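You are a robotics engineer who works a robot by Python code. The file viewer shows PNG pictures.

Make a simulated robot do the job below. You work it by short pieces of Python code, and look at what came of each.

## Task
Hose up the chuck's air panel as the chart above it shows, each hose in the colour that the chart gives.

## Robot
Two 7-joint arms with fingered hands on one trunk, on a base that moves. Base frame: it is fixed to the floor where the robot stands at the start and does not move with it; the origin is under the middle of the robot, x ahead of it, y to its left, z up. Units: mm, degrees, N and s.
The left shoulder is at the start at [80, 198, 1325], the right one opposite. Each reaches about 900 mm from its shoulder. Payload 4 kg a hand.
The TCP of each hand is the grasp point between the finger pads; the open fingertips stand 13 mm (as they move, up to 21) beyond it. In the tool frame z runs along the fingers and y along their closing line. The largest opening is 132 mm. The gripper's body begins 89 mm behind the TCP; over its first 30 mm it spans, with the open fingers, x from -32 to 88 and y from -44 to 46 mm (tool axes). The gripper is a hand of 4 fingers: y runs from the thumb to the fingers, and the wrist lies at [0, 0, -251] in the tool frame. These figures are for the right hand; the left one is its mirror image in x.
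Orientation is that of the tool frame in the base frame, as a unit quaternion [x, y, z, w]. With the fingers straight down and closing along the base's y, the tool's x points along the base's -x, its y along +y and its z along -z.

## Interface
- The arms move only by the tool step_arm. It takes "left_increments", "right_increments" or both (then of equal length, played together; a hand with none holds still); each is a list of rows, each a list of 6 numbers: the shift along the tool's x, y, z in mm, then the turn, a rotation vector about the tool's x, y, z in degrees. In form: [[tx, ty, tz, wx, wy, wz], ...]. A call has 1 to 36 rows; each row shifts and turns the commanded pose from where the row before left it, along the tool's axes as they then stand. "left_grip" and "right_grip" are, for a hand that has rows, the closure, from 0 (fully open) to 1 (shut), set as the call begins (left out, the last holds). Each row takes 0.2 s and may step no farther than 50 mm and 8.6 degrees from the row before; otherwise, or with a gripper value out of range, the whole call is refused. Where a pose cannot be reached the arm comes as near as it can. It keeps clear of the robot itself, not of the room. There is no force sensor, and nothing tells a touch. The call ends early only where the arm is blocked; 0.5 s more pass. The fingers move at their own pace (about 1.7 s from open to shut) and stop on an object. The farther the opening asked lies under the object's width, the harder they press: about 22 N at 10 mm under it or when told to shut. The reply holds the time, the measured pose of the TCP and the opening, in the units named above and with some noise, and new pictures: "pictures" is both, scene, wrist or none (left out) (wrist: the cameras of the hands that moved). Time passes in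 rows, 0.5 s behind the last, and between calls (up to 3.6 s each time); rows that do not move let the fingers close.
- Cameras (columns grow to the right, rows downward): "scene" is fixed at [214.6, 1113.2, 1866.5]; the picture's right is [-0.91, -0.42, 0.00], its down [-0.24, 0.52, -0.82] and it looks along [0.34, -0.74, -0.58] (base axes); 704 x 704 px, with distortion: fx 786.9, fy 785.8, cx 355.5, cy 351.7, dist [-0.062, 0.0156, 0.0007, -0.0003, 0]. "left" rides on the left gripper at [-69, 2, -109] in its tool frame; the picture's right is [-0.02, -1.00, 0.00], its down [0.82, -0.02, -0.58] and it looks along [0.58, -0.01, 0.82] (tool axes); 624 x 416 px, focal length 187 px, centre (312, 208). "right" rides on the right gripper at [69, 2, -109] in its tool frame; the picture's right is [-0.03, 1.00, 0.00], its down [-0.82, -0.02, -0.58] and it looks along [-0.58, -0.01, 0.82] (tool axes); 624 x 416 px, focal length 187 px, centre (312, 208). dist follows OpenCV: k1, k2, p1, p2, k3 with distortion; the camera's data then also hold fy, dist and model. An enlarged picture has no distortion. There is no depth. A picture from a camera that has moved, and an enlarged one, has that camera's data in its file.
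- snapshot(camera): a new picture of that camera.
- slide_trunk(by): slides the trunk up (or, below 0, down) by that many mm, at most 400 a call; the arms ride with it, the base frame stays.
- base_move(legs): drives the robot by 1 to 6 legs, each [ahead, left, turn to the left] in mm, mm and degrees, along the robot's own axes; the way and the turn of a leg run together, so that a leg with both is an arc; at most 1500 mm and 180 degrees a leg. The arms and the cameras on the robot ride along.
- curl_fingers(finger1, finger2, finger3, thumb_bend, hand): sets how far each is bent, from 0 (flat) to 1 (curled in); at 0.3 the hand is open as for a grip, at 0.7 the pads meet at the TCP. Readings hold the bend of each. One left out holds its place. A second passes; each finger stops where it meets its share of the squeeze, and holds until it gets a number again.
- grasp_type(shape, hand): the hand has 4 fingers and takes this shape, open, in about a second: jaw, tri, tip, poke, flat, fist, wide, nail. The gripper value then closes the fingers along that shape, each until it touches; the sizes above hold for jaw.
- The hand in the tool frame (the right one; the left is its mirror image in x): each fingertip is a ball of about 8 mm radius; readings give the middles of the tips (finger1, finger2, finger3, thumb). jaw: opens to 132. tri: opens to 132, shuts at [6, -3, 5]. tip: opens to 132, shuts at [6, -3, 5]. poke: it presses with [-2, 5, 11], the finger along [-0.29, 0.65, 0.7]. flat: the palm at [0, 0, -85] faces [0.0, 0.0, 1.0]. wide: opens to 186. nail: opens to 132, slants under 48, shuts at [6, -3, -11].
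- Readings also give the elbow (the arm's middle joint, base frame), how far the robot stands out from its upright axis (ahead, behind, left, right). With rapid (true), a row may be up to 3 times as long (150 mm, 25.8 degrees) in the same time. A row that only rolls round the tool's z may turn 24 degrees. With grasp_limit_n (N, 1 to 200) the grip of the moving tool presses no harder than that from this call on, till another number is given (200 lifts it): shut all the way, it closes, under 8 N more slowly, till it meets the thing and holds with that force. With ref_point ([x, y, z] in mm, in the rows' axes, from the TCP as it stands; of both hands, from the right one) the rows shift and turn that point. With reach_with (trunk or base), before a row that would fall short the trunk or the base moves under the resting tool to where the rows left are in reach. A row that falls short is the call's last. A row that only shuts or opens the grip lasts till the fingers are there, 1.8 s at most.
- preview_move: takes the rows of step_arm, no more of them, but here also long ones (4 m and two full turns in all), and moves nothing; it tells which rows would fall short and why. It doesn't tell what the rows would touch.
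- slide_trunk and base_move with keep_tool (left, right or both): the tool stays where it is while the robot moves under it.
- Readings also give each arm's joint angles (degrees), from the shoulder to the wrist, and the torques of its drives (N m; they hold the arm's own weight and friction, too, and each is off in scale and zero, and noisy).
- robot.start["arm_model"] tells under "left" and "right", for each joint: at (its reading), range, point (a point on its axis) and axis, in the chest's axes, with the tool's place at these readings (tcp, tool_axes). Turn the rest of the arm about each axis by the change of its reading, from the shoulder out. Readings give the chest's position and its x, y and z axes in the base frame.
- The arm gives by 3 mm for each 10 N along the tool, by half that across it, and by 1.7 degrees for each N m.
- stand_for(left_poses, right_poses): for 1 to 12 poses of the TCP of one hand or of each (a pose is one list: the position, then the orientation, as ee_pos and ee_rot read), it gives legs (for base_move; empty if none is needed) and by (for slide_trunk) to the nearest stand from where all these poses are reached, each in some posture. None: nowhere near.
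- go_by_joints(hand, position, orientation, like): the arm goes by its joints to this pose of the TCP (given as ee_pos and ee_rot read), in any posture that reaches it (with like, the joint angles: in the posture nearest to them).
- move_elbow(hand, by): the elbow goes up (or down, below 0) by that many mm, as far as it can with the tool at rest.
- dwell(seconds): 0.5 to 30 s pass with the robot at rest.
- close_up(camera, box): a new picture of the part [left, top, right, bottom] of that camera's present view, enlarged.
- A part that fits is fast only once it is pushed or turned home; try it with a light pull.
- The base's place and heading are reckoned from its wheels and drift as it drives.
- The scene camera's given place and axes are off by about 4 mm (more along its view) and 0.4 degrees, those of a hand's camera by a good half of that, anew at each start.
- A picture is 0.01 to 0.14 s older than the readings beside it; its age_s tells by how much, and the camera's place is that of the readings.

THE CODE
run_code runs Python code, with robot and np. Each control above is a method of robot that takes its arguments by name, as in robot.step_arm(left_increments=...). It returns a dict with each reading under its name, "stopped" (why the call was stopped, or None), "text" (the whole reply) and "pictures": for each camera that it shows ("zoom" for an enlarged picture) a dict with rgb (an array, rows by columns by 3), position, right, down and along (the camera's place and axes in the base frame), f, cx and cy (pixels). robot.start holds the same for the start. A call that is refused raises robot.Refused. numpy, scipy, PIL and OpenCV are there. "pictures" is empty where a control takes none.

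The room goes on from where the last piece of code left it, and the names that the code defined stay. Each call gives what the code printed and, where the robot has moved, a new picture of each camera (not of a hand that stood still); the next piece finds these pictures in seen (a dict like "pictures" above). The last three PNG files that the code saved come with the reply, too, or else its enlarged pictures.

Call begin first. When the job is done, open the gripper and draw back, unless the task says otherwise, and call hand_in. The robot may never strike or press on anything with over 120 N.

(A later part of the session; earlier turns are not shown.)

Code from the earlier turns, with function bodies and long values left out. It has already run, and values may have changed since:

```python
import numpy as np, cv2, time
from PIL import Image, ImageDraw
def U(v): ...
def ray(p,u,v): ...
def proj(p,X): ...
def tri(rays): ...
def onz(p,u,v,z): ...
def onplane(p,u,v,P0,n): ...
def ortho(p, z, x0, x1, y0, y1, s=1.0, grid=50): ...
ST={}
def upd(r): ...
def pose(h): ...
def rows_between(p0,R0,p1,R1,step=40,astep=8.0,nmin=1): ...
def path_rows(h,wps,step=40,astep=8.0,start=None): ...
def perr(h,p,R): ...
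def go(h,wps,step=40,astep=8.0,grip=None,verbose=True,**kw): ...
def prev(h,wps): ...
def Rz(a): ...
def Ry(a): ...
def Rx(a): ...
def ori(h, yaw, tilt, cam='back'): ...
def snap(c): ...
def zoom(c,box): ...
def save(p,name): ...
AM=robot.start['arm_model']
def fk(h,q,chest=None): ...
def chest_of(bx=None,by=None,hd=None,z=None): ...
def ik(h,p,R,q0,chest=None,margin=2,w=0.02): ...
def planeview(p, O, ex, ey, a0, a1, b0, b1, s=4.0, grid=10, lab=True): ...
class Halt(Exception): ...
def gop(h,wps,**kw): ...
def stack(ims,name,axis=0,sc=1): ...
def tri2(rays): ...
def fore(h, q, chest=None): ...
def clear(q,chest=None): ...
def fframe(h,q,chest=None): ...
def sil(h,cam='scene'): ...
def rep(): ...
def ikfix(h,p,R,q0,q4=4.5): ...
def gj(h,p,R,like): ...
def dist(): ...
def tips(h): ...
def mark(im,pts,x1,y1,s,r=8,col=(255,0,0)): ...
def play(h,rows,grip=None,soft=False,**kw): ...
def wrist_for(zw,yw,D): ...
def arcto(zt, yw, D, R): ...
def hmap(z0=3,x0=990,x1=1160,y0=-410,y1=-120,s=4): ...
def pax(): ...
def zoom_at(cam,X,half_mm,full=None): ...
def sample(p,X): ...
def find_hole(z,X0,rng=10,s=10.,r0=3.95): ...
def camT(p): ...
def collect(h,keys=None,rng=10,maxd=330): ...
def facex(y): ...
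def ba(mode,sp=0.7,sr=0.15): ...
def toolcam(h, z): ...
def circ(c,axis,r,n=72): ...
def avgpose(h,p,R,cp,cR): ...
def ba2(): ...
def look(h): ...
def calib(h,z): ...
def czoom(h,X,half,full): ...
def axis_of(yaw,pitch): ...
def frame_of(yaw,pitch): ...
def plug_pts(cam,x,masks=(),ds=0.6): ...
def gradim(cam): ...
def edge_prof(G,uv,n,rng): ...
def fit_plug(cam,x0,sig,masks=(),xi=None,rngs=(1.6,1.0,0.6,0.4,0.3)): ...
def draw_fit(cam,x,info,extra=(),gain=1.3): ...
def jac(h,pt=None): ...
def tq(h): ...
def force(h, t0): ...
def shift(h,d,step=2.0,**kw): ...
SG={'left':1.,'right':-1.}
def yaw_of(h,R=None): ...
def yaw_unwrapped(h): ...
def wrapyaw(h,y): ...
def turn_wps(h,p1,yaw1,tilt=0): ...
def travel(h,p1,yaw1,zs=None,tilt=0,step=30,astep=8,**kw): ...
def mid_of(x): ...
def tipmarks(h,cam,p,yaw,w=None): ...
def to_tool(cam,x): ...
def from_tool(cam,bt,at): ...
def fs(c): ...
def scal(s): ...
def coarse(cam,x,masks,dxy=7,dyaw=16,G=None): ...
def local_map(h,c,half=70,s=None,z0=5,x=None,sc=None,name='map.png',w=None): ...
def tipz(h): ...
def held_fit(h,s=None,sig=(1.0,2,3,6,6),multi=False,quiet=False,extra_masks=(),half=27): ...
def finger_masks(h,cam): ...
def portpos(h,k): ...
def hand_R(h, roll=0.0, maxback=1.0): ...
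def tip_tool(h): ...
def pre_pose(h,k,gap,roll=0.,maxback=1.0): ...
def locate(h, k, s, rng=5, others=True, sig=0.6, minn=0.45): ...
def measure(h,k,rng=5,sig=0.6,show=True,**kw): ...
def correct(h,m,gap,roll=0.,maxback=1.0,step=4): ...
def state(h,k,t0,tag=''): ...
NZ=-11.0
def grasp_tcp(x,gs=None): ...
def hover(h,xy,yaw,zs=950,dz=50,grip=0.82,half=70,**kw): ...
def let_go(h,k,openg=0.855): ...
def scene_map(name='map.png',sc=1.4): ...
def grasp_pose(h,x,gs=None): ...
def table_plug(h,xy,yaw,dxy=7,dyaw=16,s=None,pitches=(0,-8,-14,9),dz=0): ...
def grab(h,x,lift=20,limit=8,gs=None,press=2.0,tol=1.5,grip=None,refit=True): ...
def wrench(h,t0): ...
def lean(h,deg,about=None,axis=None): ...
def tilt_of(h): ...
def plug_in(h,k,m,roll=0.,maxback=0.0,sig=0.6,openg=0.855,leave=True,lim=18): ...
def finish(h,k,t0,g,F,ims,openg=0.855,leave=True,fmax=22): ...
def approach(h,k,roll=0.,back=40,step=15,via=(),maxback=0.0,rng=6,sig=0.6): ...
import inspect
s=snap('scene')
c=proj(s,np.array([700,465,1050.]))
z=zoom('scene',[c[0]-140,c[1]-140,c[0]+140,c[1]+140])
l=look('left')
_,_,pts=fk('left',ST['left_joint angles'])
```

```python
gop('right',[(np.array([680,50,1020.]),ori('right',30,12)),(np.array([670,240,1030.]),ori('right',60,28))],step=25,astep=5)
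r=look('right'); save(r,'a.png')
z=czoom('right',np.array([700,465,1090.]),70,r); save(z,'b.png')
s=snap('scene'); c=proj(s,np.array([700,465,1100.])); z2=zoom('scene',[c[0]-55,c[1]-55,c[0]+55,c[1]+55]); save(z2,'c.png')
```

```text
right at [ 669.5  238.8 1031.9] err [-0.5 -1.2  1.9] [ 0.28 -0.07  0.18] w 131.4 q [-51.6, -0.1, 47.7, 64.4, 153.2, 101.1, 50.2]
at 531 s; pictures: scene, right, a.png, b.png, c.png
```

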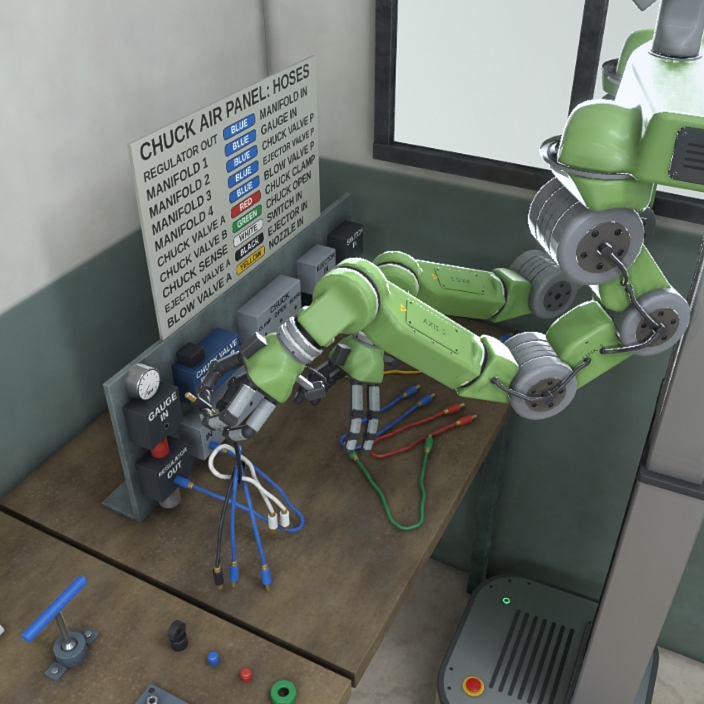

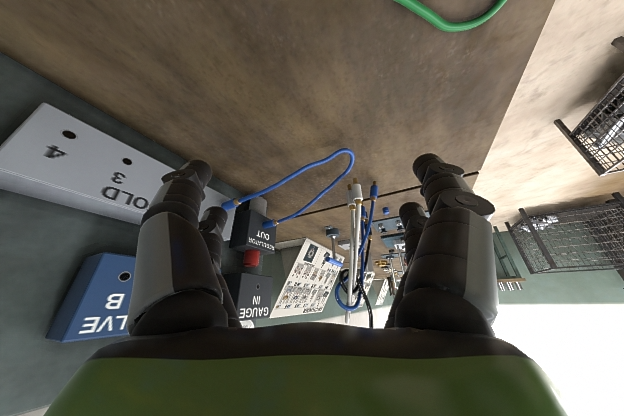

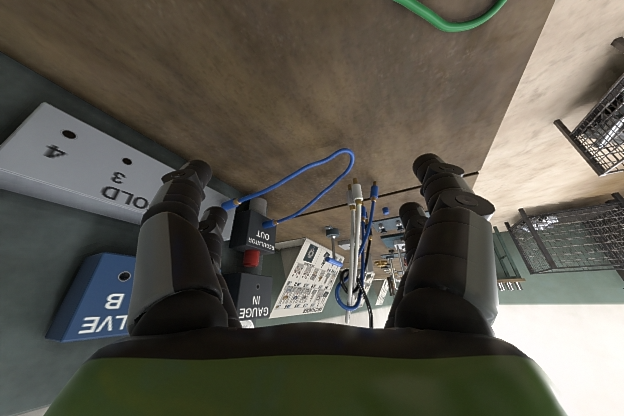

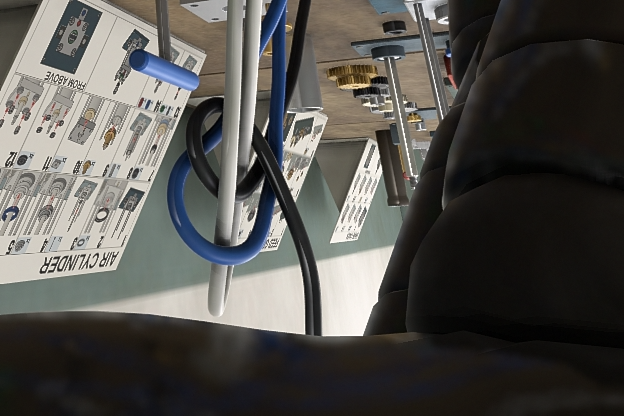

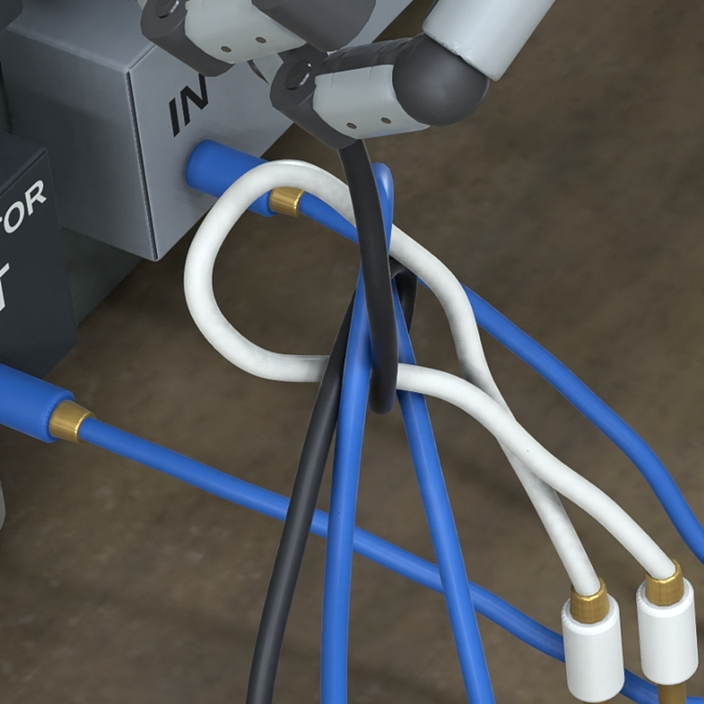

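```python
KV=[]
def kview(h,X,half=55):
    r=look(h); z=czoom(h,np.array(X,float),half,r); return r,z
def up180(z,gain=1.3,sc=1.5):
    im=Image.fromarray(np.clip(z['rgb']*gain,0,255).astype(np.uint8)).rotate(180); return im.resize((int(im.width*sc),int(im.height*sc)),Image.BICUBIC)
KX=np.array([712,462,1100.])
r,z=kview('right',KX,45); KV.append(z); save(up180(z),'a.png')
print(prev('right',[(np.array([745,265,1030.]),ori('right',70,30))])[:200])
print(prev('right',[(np.array([600,290,1010.]),ori('right',40,25))])[:200])
```

```text
every row is in reach
right fingertips at the last pose, as now bent (base frame): [[672.0, 278.0, 1016.0], [682.0, 308.0, 1034.0], [821.0, 257.0, 1034.0], [811.0, 228.0, 1016.0]]
right hand would fall short: row 2 (row 2: the arm would meet the other arm; short by 8.0 mm and 2.0 degrees; the last pose is in reach with the trunk moved by -50.0 mm; with reach_with the robot look
at 531 s; pictures: scene, a.png
```

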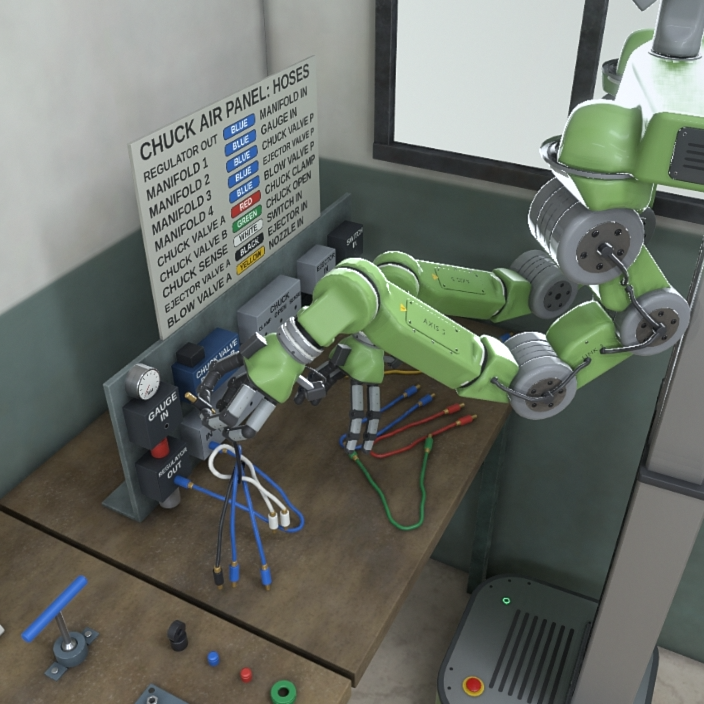

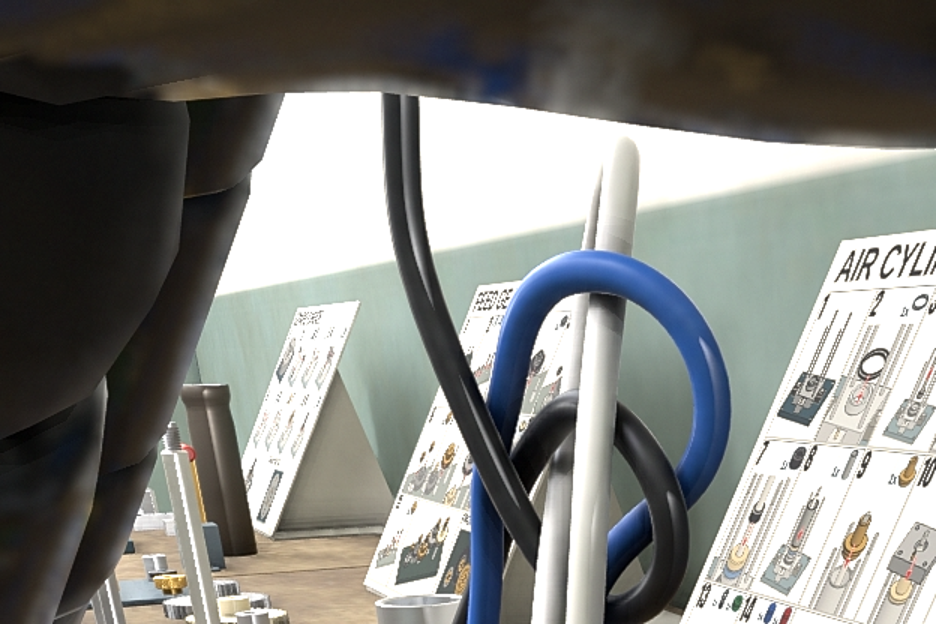

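```python
r=look('right'); s0=snap('scene'); s=scal(s0)
X,res=tri([ray(r,355,192),ray(s,284,518)]); print(X,res)
X2,res=tri([ray(r,357,194),ray(s,272,520)]); print(X2,res)
z=czoom('right',X,45,r); save(z,'a.png')
c=proj(s,X); z2=zoom('scene',[c[0]-35,c[1]-35,c[0]+35,c[1]+35]); save(z2,'b.png')
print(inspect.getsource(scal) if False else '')
print(s0['position'],s['position'],z2['position'])
```

```text
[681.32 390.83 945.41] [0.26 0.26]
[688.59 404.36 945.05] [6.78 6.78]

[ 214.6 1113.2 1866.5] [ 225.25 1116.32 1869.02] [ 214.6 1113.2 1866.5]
at 531 s; pictures: a.png, b.png
```

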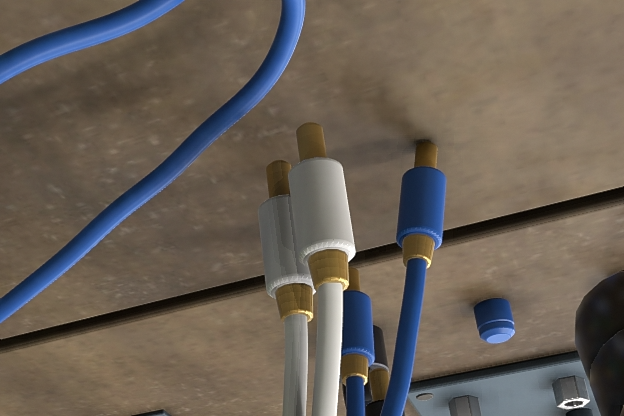

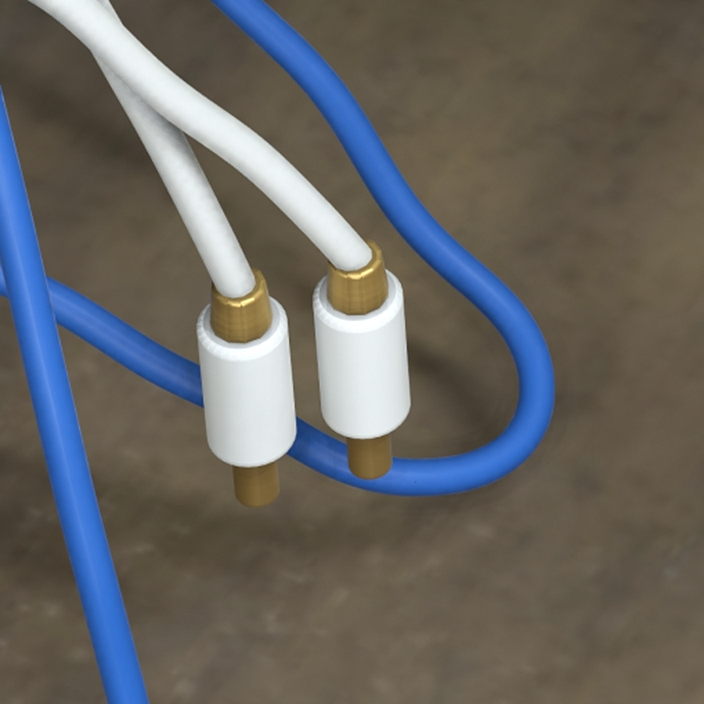

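```python
def pinch_pose(h,c,R): return np.array(c,float)-R@np.array([SG[h]*18,0,NZ])
cW=np.array([681.3,390.8,945.]); Rw=ori('right',55,28); a=axis_of(55,0)
p=pinch_pose('right',cW,Rw); print(p)
print(prev('right',[(p-45*a+[0,0,25],Rw),(p,Rw)])[:400])
```

```text
[675.15 382.01 926.84]
every row is in reach
right fingertips at the last pose, as now bent (base frame): [[607.0, 414.0, 914.0], [626.0, 440.0, 931.0], [747.0, 355.0, 931.0], [729.0, 329.0, 914.0]]
at 531 s; pictures: scene
```

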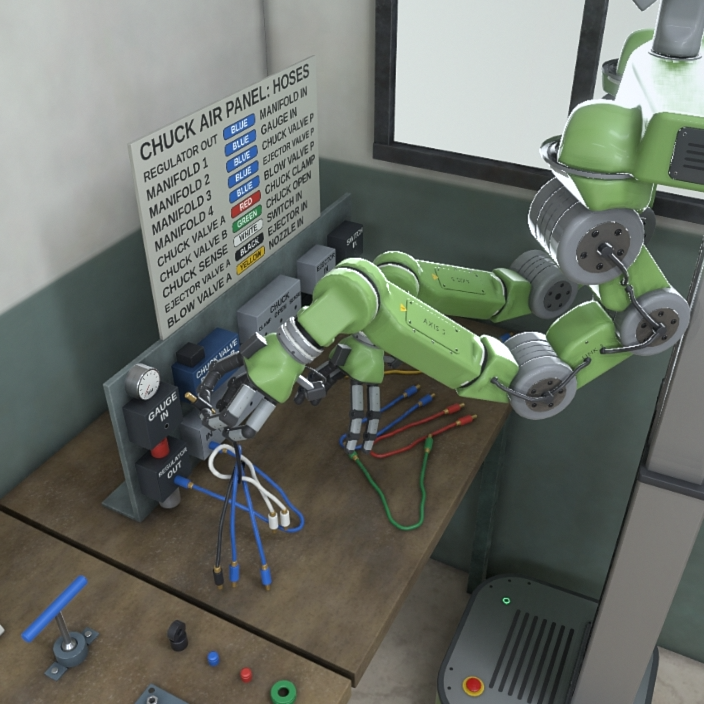

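```python
gop('right',[(p-45*a+[0,0,25],Rw),(p-28*a+[0,0,8],Rw)],step=15,astep=4,grip=0.76)
r=look('right'); z=czoom('right',cW,35,r)
m=finger_masks('right',z)
best=None
for dx in (-4,0,4):
  for dy in (-4,0,4):
    x0=np.r_[cW+[dx,dy,-13],55,-88.]
    x,info=fit_plug(z,x0,[5,5,5,60,3],m)
    if best is None or info['good']>best[1]['good']: best=(x,info)
x,info=best; print(x,info['good'],mid_of(x)); save(draw_fit(z,x,info),'a.png'); print(ST['right_fingertips'])
```

```text
right at [658.8 359.9 932.6] err [-0.29  0.82 -2.24] [0.08 0.1  0.17] w 29.3 q [-61.6, 29.8, 21.1, 36.8, 157.6, 70.2, 77.4]
[677.97 394.05 933.59  65.99 -89.15] 0.69 [677.9  393.88 946.59]
[[17.3, 23.5, -11.0], [-18.6, 22.9, -11.1], [-17.8, -22.8, -10.8], [18.3, -23.8, -9.8]]
at 534 s; pictures: scene, right, a.png
```

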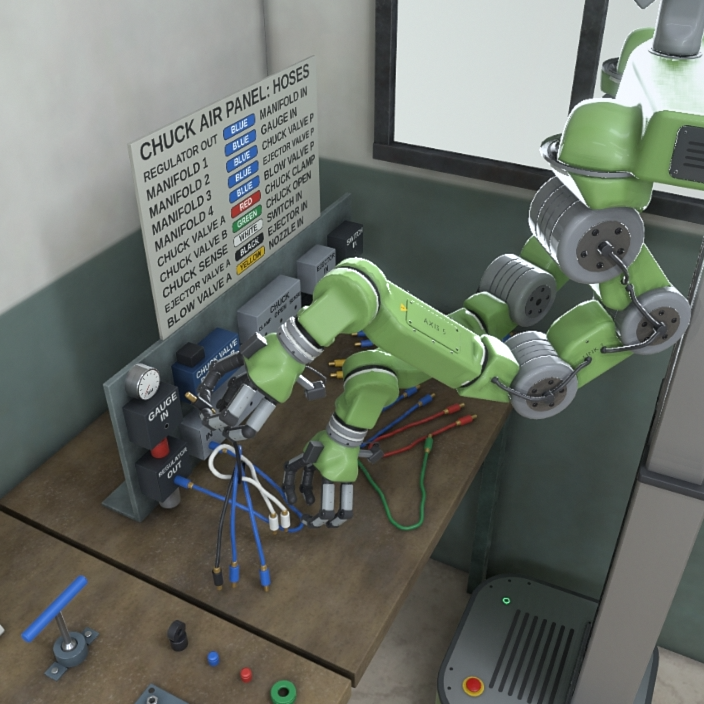

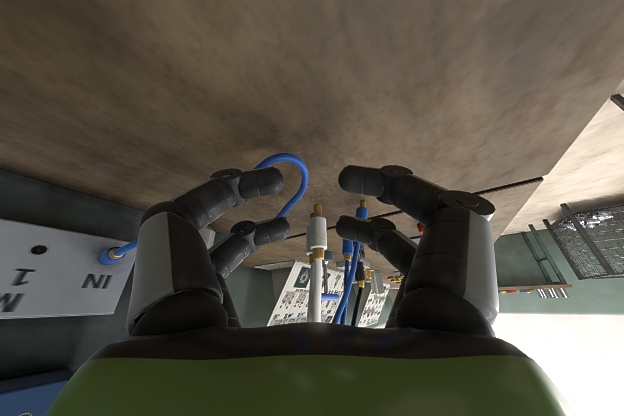

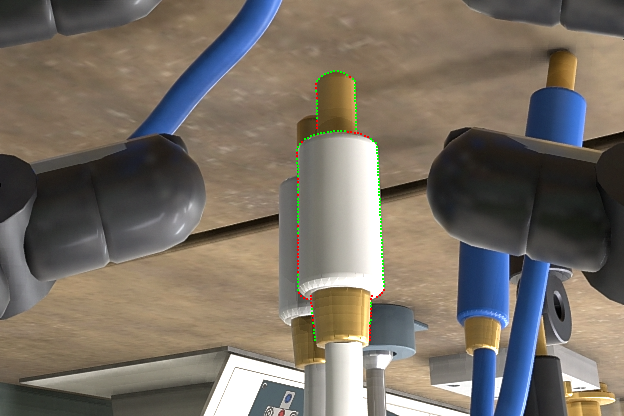

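```python
cW=mid_of(x); p=pinch_pose('right',cW,r['R'])
play('right',rows_between(r['p'],r['R'],p,r['R'],6,3))
r=look('right'); print(r['p']-p); z=czoom('right',cW,30,r)
x,info=fit_plug(z,x,[2,2,2,60,3],finger_masks('right',z)); print(mid_of(x),info['good'], r['R'].T@(mid_of(x)-r['p']))
i1=draw_fit(z,x,info)
e=mid_of(x)-(r['p']+r['R']@np.array([SG['right']*18,0,NZ])); print('e',e)
if np.linalg.norm(e)>1.2 and info['good']>0.5: shift('right',e)
play('right',[[0]*6]*6,grip=1.0,grasp_limit_n=12); print(ST['right_fingertips'])
r=look('right'); z=czoom('right',cW,30,r); stack([i1,Image.fromarray(z['rgb'])],'a.png',1)
```

```text
[ 1.15 -0.49  0.15]
[680.18 392.45 946.91] 0.63 [-17.96  -1.5  -11.22]
e [ 1.15 -0.97  0.17]
[[17.8, 3.5, -10.8], [-17.8, 12.1, -11.6], [-17.7, -11.6, -12.4], [18.7, -7.3, -12.1]]
at 541 s; pictures: scene, right, a.png
```

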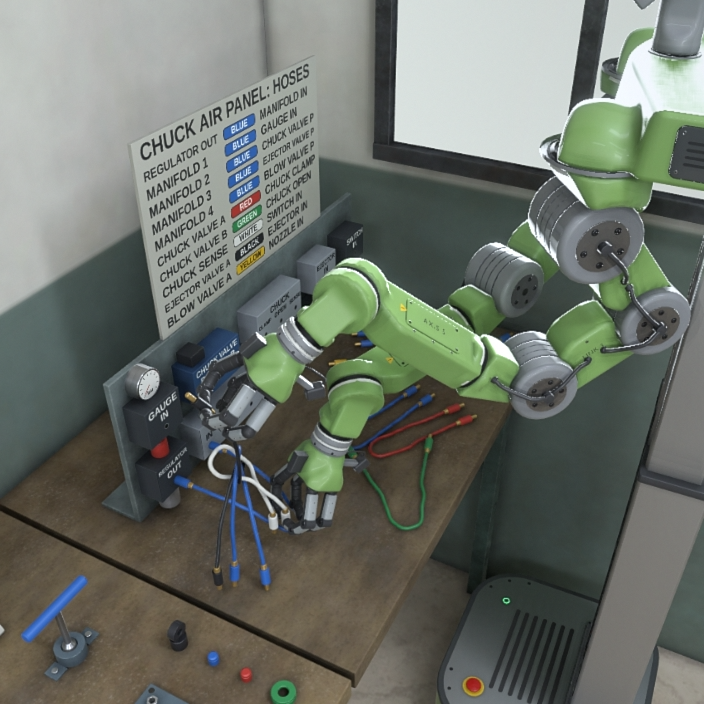

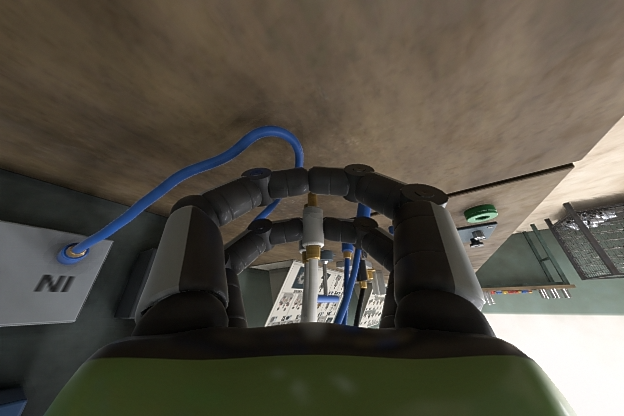

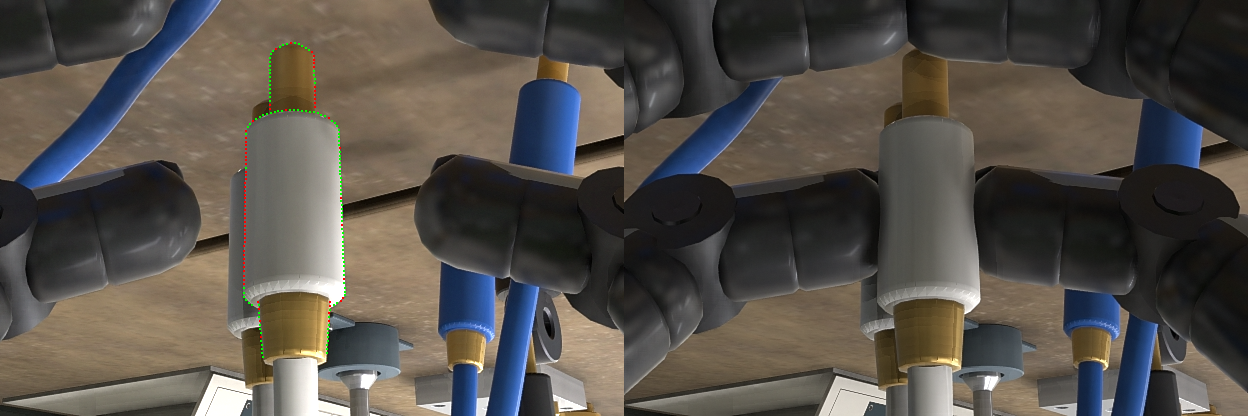

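```python
def kscene(X=(690,430,1040),half=130,name='a.png'):
    s=snap('scene'); c=proj(s,np.array(X,float)); z=zoom('scene',[c[0]-half,c[1]-half,c[0]+half,c[1]+half]); save(z,name); return z
p0,R0=pose('right')
gop('right',[(p0+[-25,-65,45],R0)],step=8,astep=4)
kscene(half=110); r=look('right'); z=czoom('right',np.array([700,440,1070.]),70,r); save(up180(z),'b.png'); print(ST['right_fingertips'],ST['left_fingertips'])
```

```text
right at [647.1 319.4 975. ] err [-0.8 -0.1  1.8] [0. 0. 0.] w 3.0 q [-60.5, 14.3, 34.8, 50.2, 153.3, 84.7, 70.4]
[[17.8, 3.5, -10.8], [-17.8, 12.1, -11.6], [-17.7, -11.6, -12.4], [18.7, -7.3, -12.1]] [[-17.3, 8.1, -10.2], [18.0, 11.7, -11.9], [18.2, -13.4, -10.4], [-18.2, -9.8, -10.7]]
at 544 s; pictures: scene, right, a.png, b.png
```

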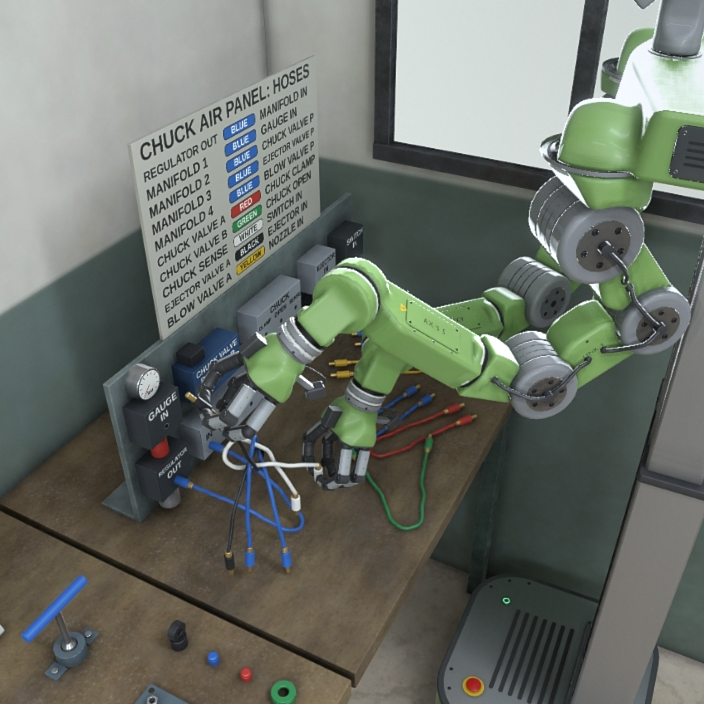

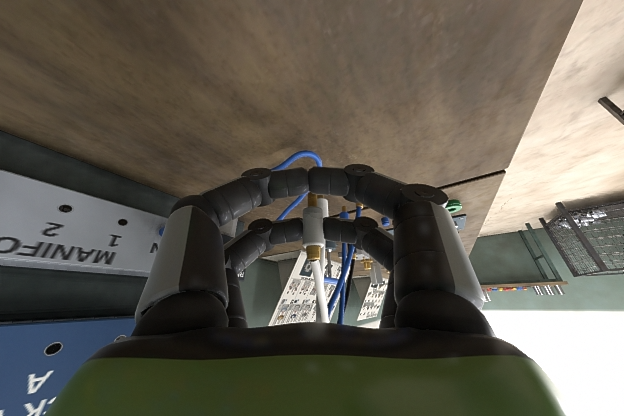

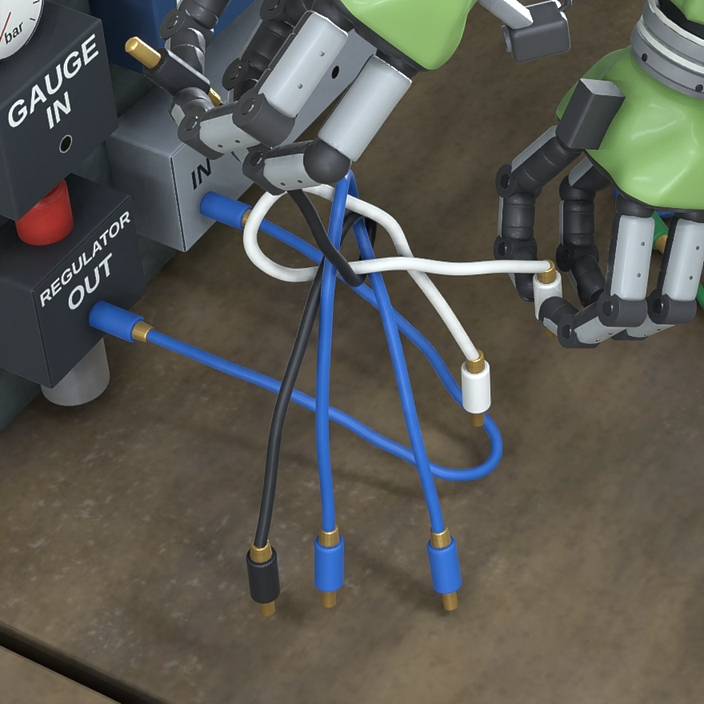

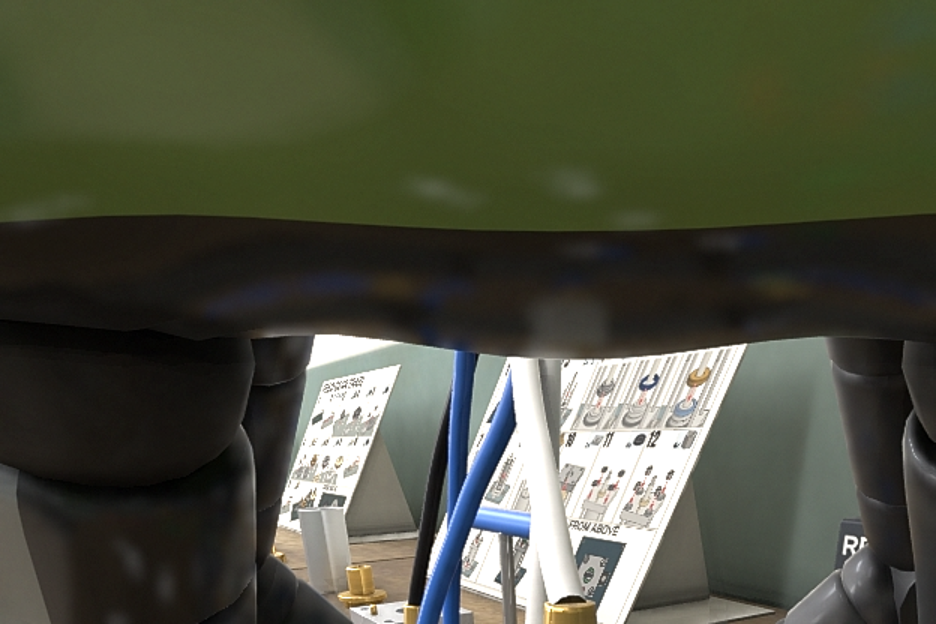

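```python
pl,Rl=pose('left'); p0,R0=pose('right')
print(prev('left',[(pl+[-50,15,0],ori('left',46,50))])[:150])
gop('right',[(p0+[-30,-45,10],R0)],step=8,astep=4)
gop('left',[(pl+[-50,15,0],ori('left',46,50))],step=8,astep=4)
kscene((660,410,1040),half=110); print(ST['right_fingertips'],ST['left_fingertips'])
```

```text
every row is in reach
left fingertips at the last pose, as now bent (base frame): [[671.0, 476.0, 1192.0], [688.0, 489.0, 1220.0], [671.0, 507.0, 1220
right at [616.9 274.8 986.1] err [-0.2  0.4  1.1] [-0.21 -0.08 -0.1 ] w 3.3 q [-61.0, -0.1, 43.1, 62.3, 150.0, 92.5, 67.6]
STOPPED stopped in row 7 (left hand): the arm was blocked; the commanded pose is now the measured one [ 692.9  491.1 1197.4] [38.5, -41.0, 80.3, 91.4, 24.7, -97.0, -55.8]
Traceback (most recent call last):
  File "code119", line 4, in <module>
    gop('left',[(pl+[-50,15,0],ori('left',46,50))],step=8,astep=4)
    ~~~^^^^^^^^^^^^^^^^^^^^^^^^^^^^^^^^^^^^^^^^^^^^^^^^^^^^^^^^^^^
  File "code48", line 12, in play
    raise Halt(bad)
Halt: stopped in row 7 (left hand): the arm was blocked; the commanded pose is now the measured one
at 549 s; pictures: scene, right, left
```

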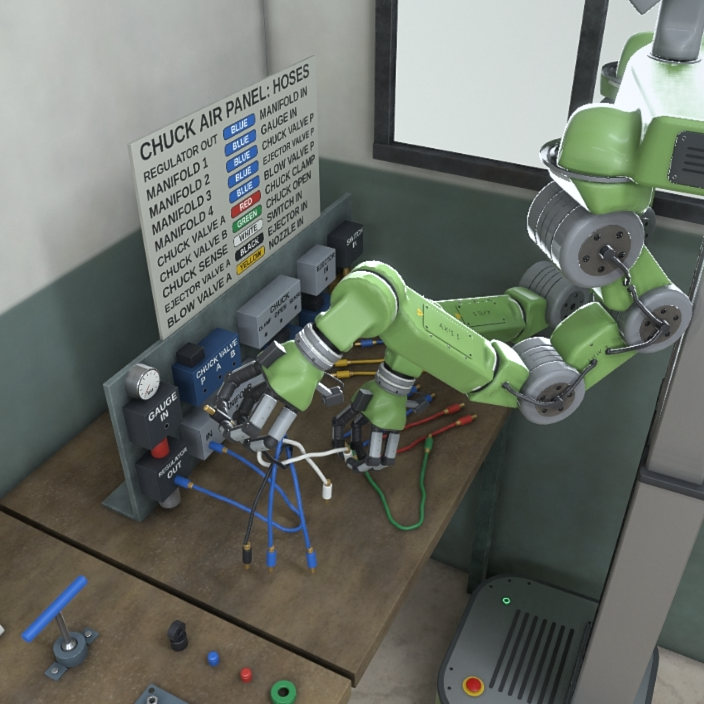

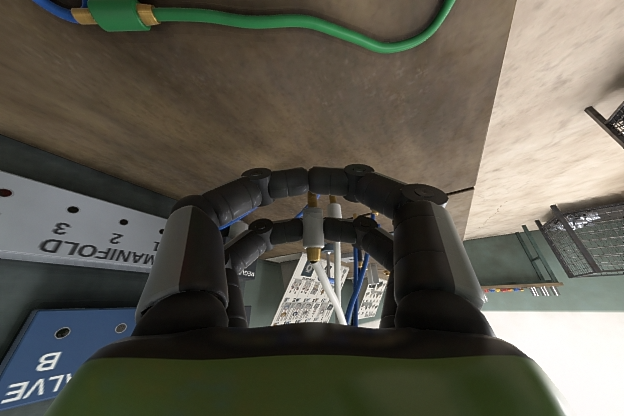

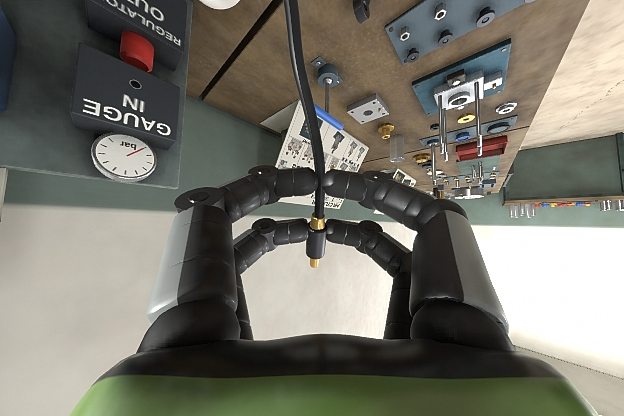

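```python
def segd(a,b,c,d):
    t=np.linspace(0,1,25)[:,None]; A=a+(b-a)*t; B=c+(d-c)*t; D=np.linalg.norm(A[:,None]-B[None],axis=2); i,j=np.unravel_index(D.argmin(),D.shape); return D.min(),A[i],B[j]
def armpts(h):
    p,R,pts=fk(h,ST[h+'_joint angles']); return np.vstack([pts[1:],p])
def armgap():
    L=armpts('left'); Rr=armpts('right')
    return min((segd(L[i],L[i+1],Rr[j],Rr[j+1])+(i,j) for i in range(len(L)-1) for j in range(len(Rr)-1)),key=lambda v:v[0])
print(armpts('left'),armpts('right'),armgap(),sep='\n')
print(ST['left_joint torques'],ST['right_joint torques'],ST['chest position'],[ (k,v) for k,v in ST.items() if 'stand' in k or 'out' in k])
print(AM['left']['range'])
kscene((660,410,1040),half=110); kscene((480,200,1250),half=170,name='b.png')
```

```text
[[ 333.62  186.45 1422.37]
 [ 246.64  118.68 1295.77]
 [ 352.58  200.92 1188.47]
 [ 429.55  260.9  1224.73]
 [ 553.75  357.57 1359.88]
 [ 592.28  394.8  1314.83]
 [ 692.1   491.29 1198.22]]
[[ 329.35 -208.58 1422.8 ]
 [ 328.06 -210.79 1254.84]
 [ 398.87  -86.38 1159.99]
 [ 450.18    3.81 1151.6 ]
 [ 548.9   177.54 1207.54]
 [ 567.45  204.26 1145.56]
 [ 615.35  273.59  984.91]]
(np.float64(145.0707064798447), array([ 439.9 ,  268.96, 1236.  ]), array([ 548.9 ,  177.54, 1207.54]), 3, 3)
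[0.52, 6.48, 12.54, 7.48, -0.09, 1.04, 0.09] [0.55, 11.8, 17.36, 4.37, -0.16, -0.03, -0.09] [253.1, -9.6, 1422.5] [('stands out', [474.0, 275.0, 546.0, 288.0]), ("left joints allow a turn about the tool's z of", [120.0, 0.0]), ("right joints allow a turn about the tool's z of", [100.0, -240.0]), ('right hand out of reach, approached as far as the arm can', 'row 1')]
[[-107.0, 107.0], [-66.0, 124.0], [-26.0, 95.0], [2.0, 147.0], [-164.0, 164.0], [-164.0, 164.0], [-172.0, 172.0]]
at 551 s; pictures: a.png, b.png
```

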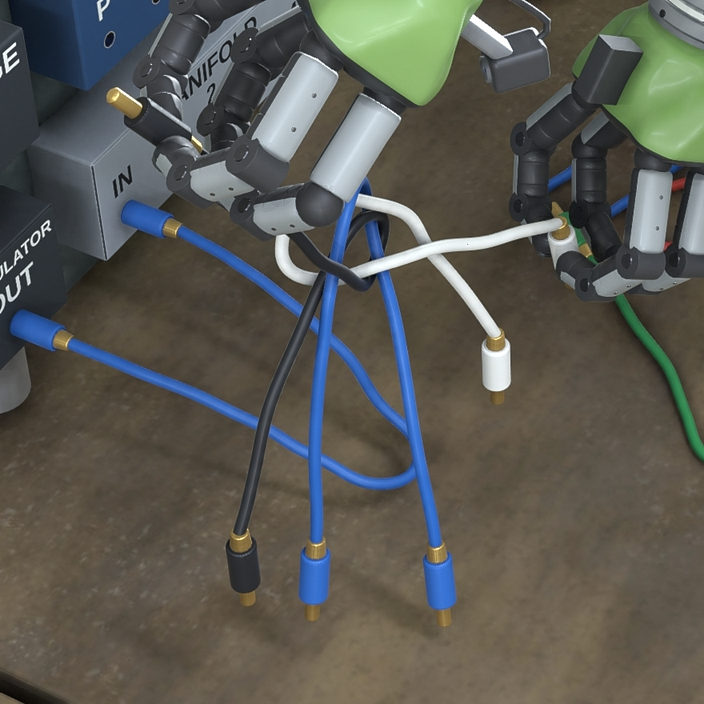

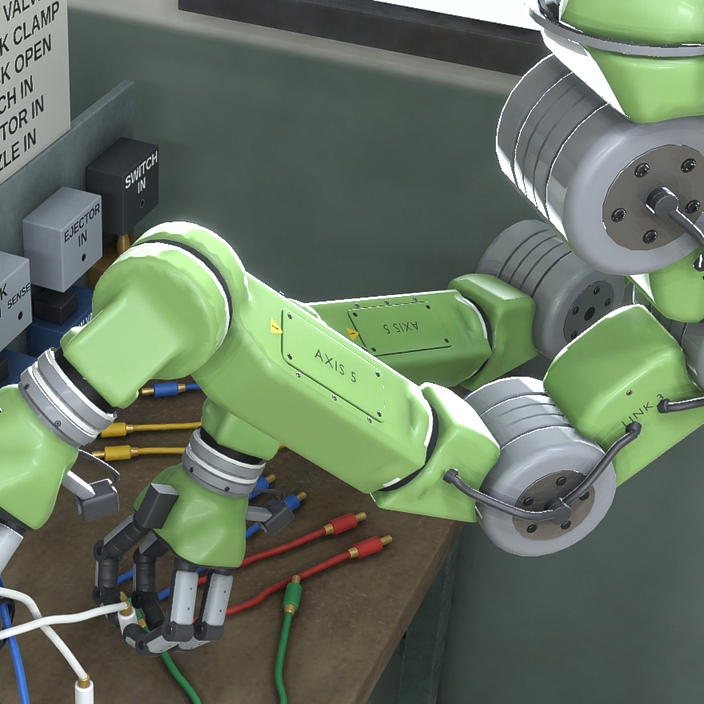

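```python
p0,R0=pose('right')
gop('right',[(p0+[5,-55,0],R0)],step=8,astep=4); print(armgap()[0])
kscene((660,400,1040),half=110); print(ST['right_fingertips'],ST['left_fingertips'])
```

```text
right at [624.  218.  983.4] err [ 1.8  0.  -0.9] [0. 0. 0.] w 3.3 q [-56.3, -11.1, 48.5, 69.3, 151.3, 94.6, 62.0]
189.0421231671295
[[17.8, 3.5, -10.8], [-17.8, 12.1, -11.6], [-17.7, -11.6, -12.4], [18.7, -7.3, -12.1]] [[-17.3, 8.1, -10.2], [18.0, 11.7, -11.9], [18.2, -13.4, -10.4], [-17.7, -9.1, -11.3]]
at 553 s; pictures: scene, right, a.png
```

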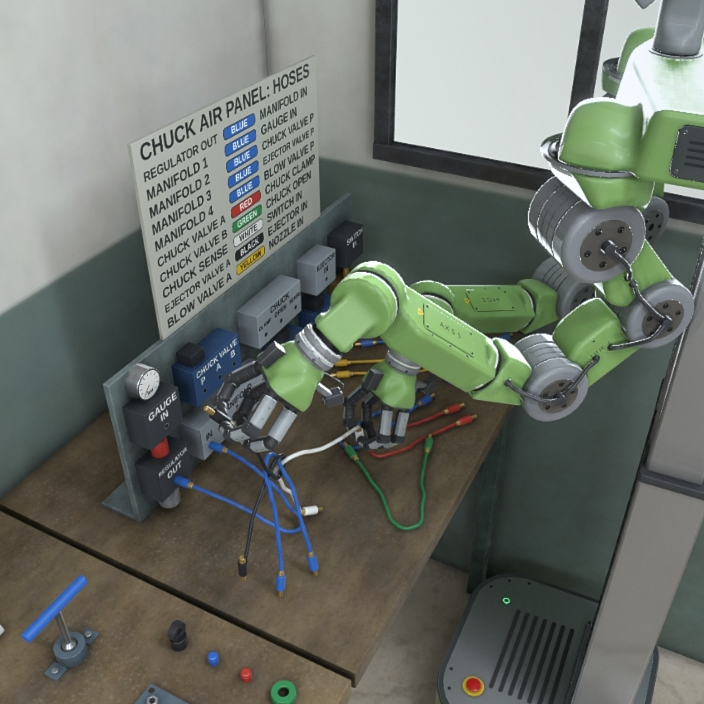

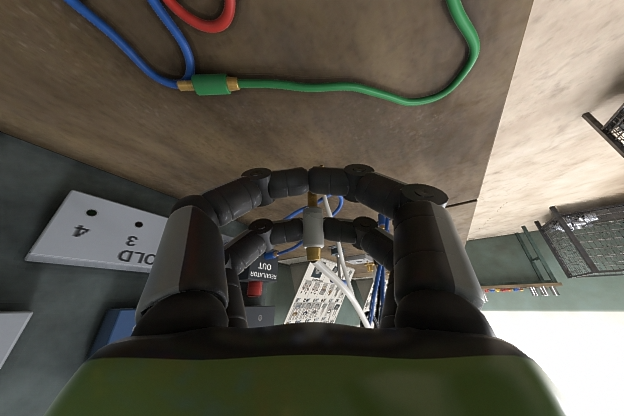

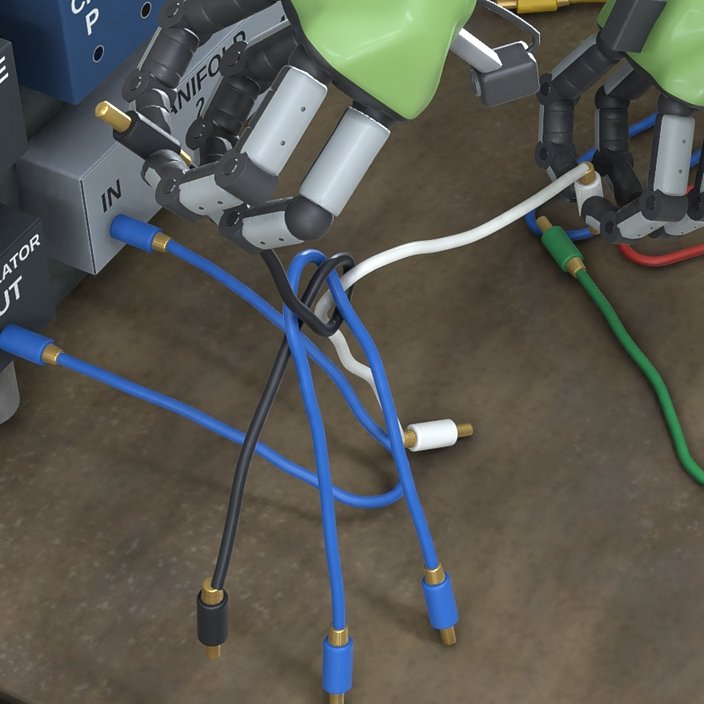

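```python
z=zoom('scene',[235,430,335,530]); save(z,'a.png')
r=look('right'); z=zoom('right',[270,180,410,330]); save(up180(z),'b.png')
```

```text
at 558 s; pictures: a.png, b.png
```

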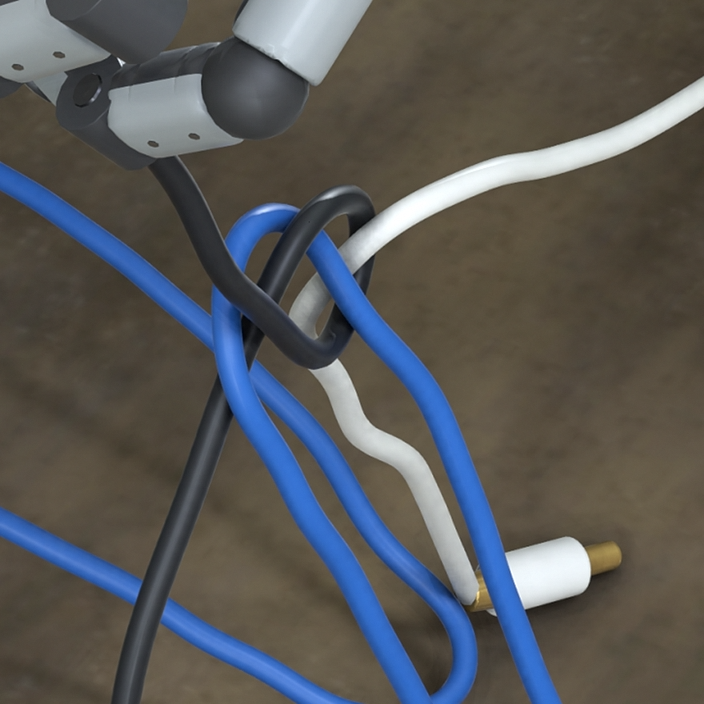

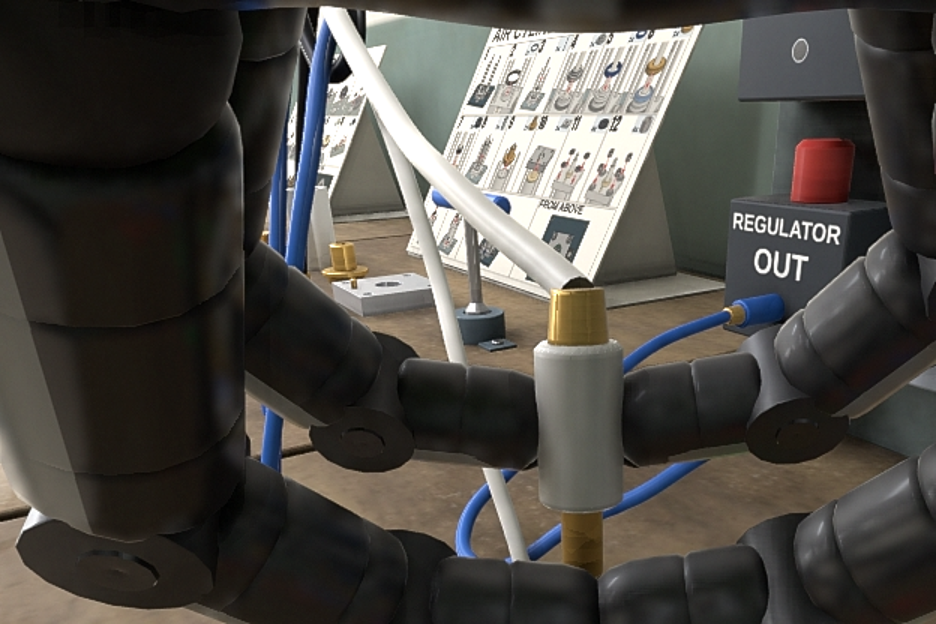

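```python
gop('right',[(np.array([665,150,1040.]),ori('right',48,28)),(np.array([690,100,1075.]),ori('right',42,28))],step=10,astep=4); print(armgap()[0])
kscene((660,380,1040),half=120); print(ST['right_fingertips'],ST['left_fingertips'])
```

```text
right at [ 689.5   98.8 1077.3] err [-0.5 -1.2  2.3] [ 0.03 -0.24 -0.12] w 3.0 q [-41.1, -21.6, 62.6, 80.5, 143.0, 114.1, 51.0]
291.17158816202794
[[17.8, 3.5, -10.8], [-18.7, 12.5, -11.1], [-17.7, -10.0, -13.0], [18.7, -7.3, -12.1]] [[-17.3, 8.1, -10.2], [18.0, 11.7, -11.9], [18.2, -13.4, -10.4], [-17.7, -9.1, -11.3]]
at 563 s; pictures: scene, right, a.png
```

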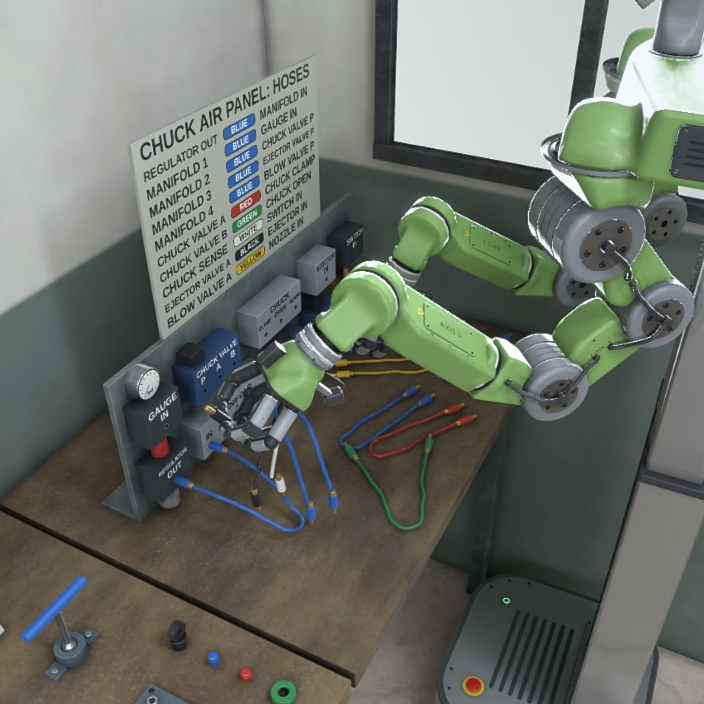

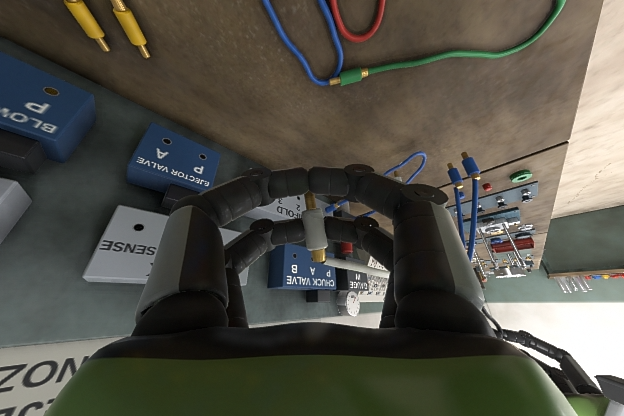

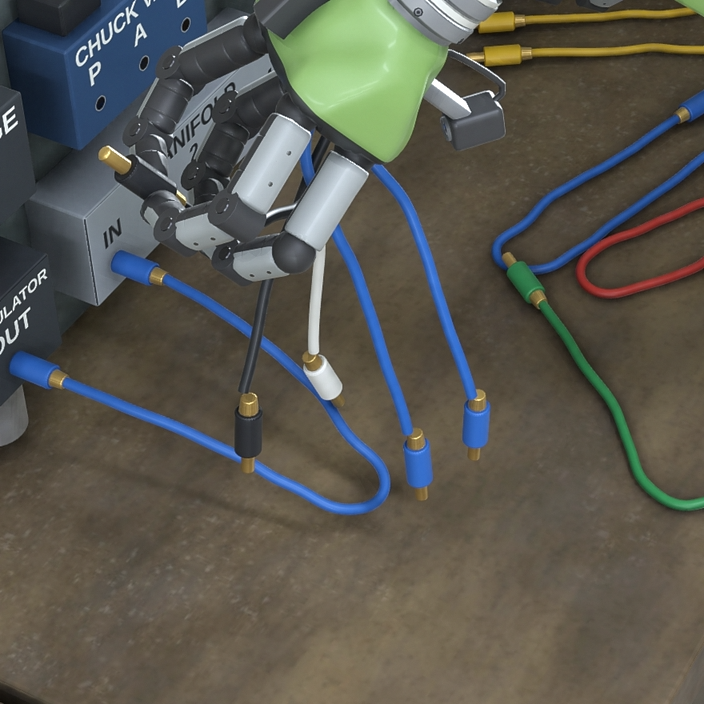

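```python
tL=np.array([0.52, 6.48, 12.54, 7.48, -0.09, 1.04, 0.09])
def avgtq(h,n=4):
    t=[]
    for i in range(n): snap('left'); t.append(tq(h))
    return np.mean(t,0)
def force2(h,t,t0):
    W=1/np.array([.25,.45,.45,.25,.08,.08,.05]); J=jac(h)[:3]
    return np.linalg.lstsq((J*W).T,(t-t0)*W,rcond=None)[0]
print(force2('left',avgtq('left'),tL), pose('left')[0])
for i in range(3):
    shift('right',[2,-15,3],step=5); print(force2('left',avgtq('left'),tL), pose('left')[0],ST['right_fingertips'][1:3])
kscene((660,380,1040),half=120)
```

```text
[-1.22  1.98 -0.14] [ 693.   489.7 1197.7]
[-1.1  -1.85 -0.5 ] [ 693.2  491.  1197.2] [[-17.7, 5.9, -14.7], [-17.9, -6.3, -14.2]]
[-1.29 -1.84 -0.11] [ 693.2  490.9 1197.2] [[-18.0, 5.8, -12.6], [-18.3, -5.5, -14.8]]
[-0.69 -1.57 -0.86] [ 693.2  490.8 1197.2] [[-18.0, 5.8, -12.6], [-18.3, -5.5, -14.8]]
at 572 s; pictures: scene, right, a.png
```

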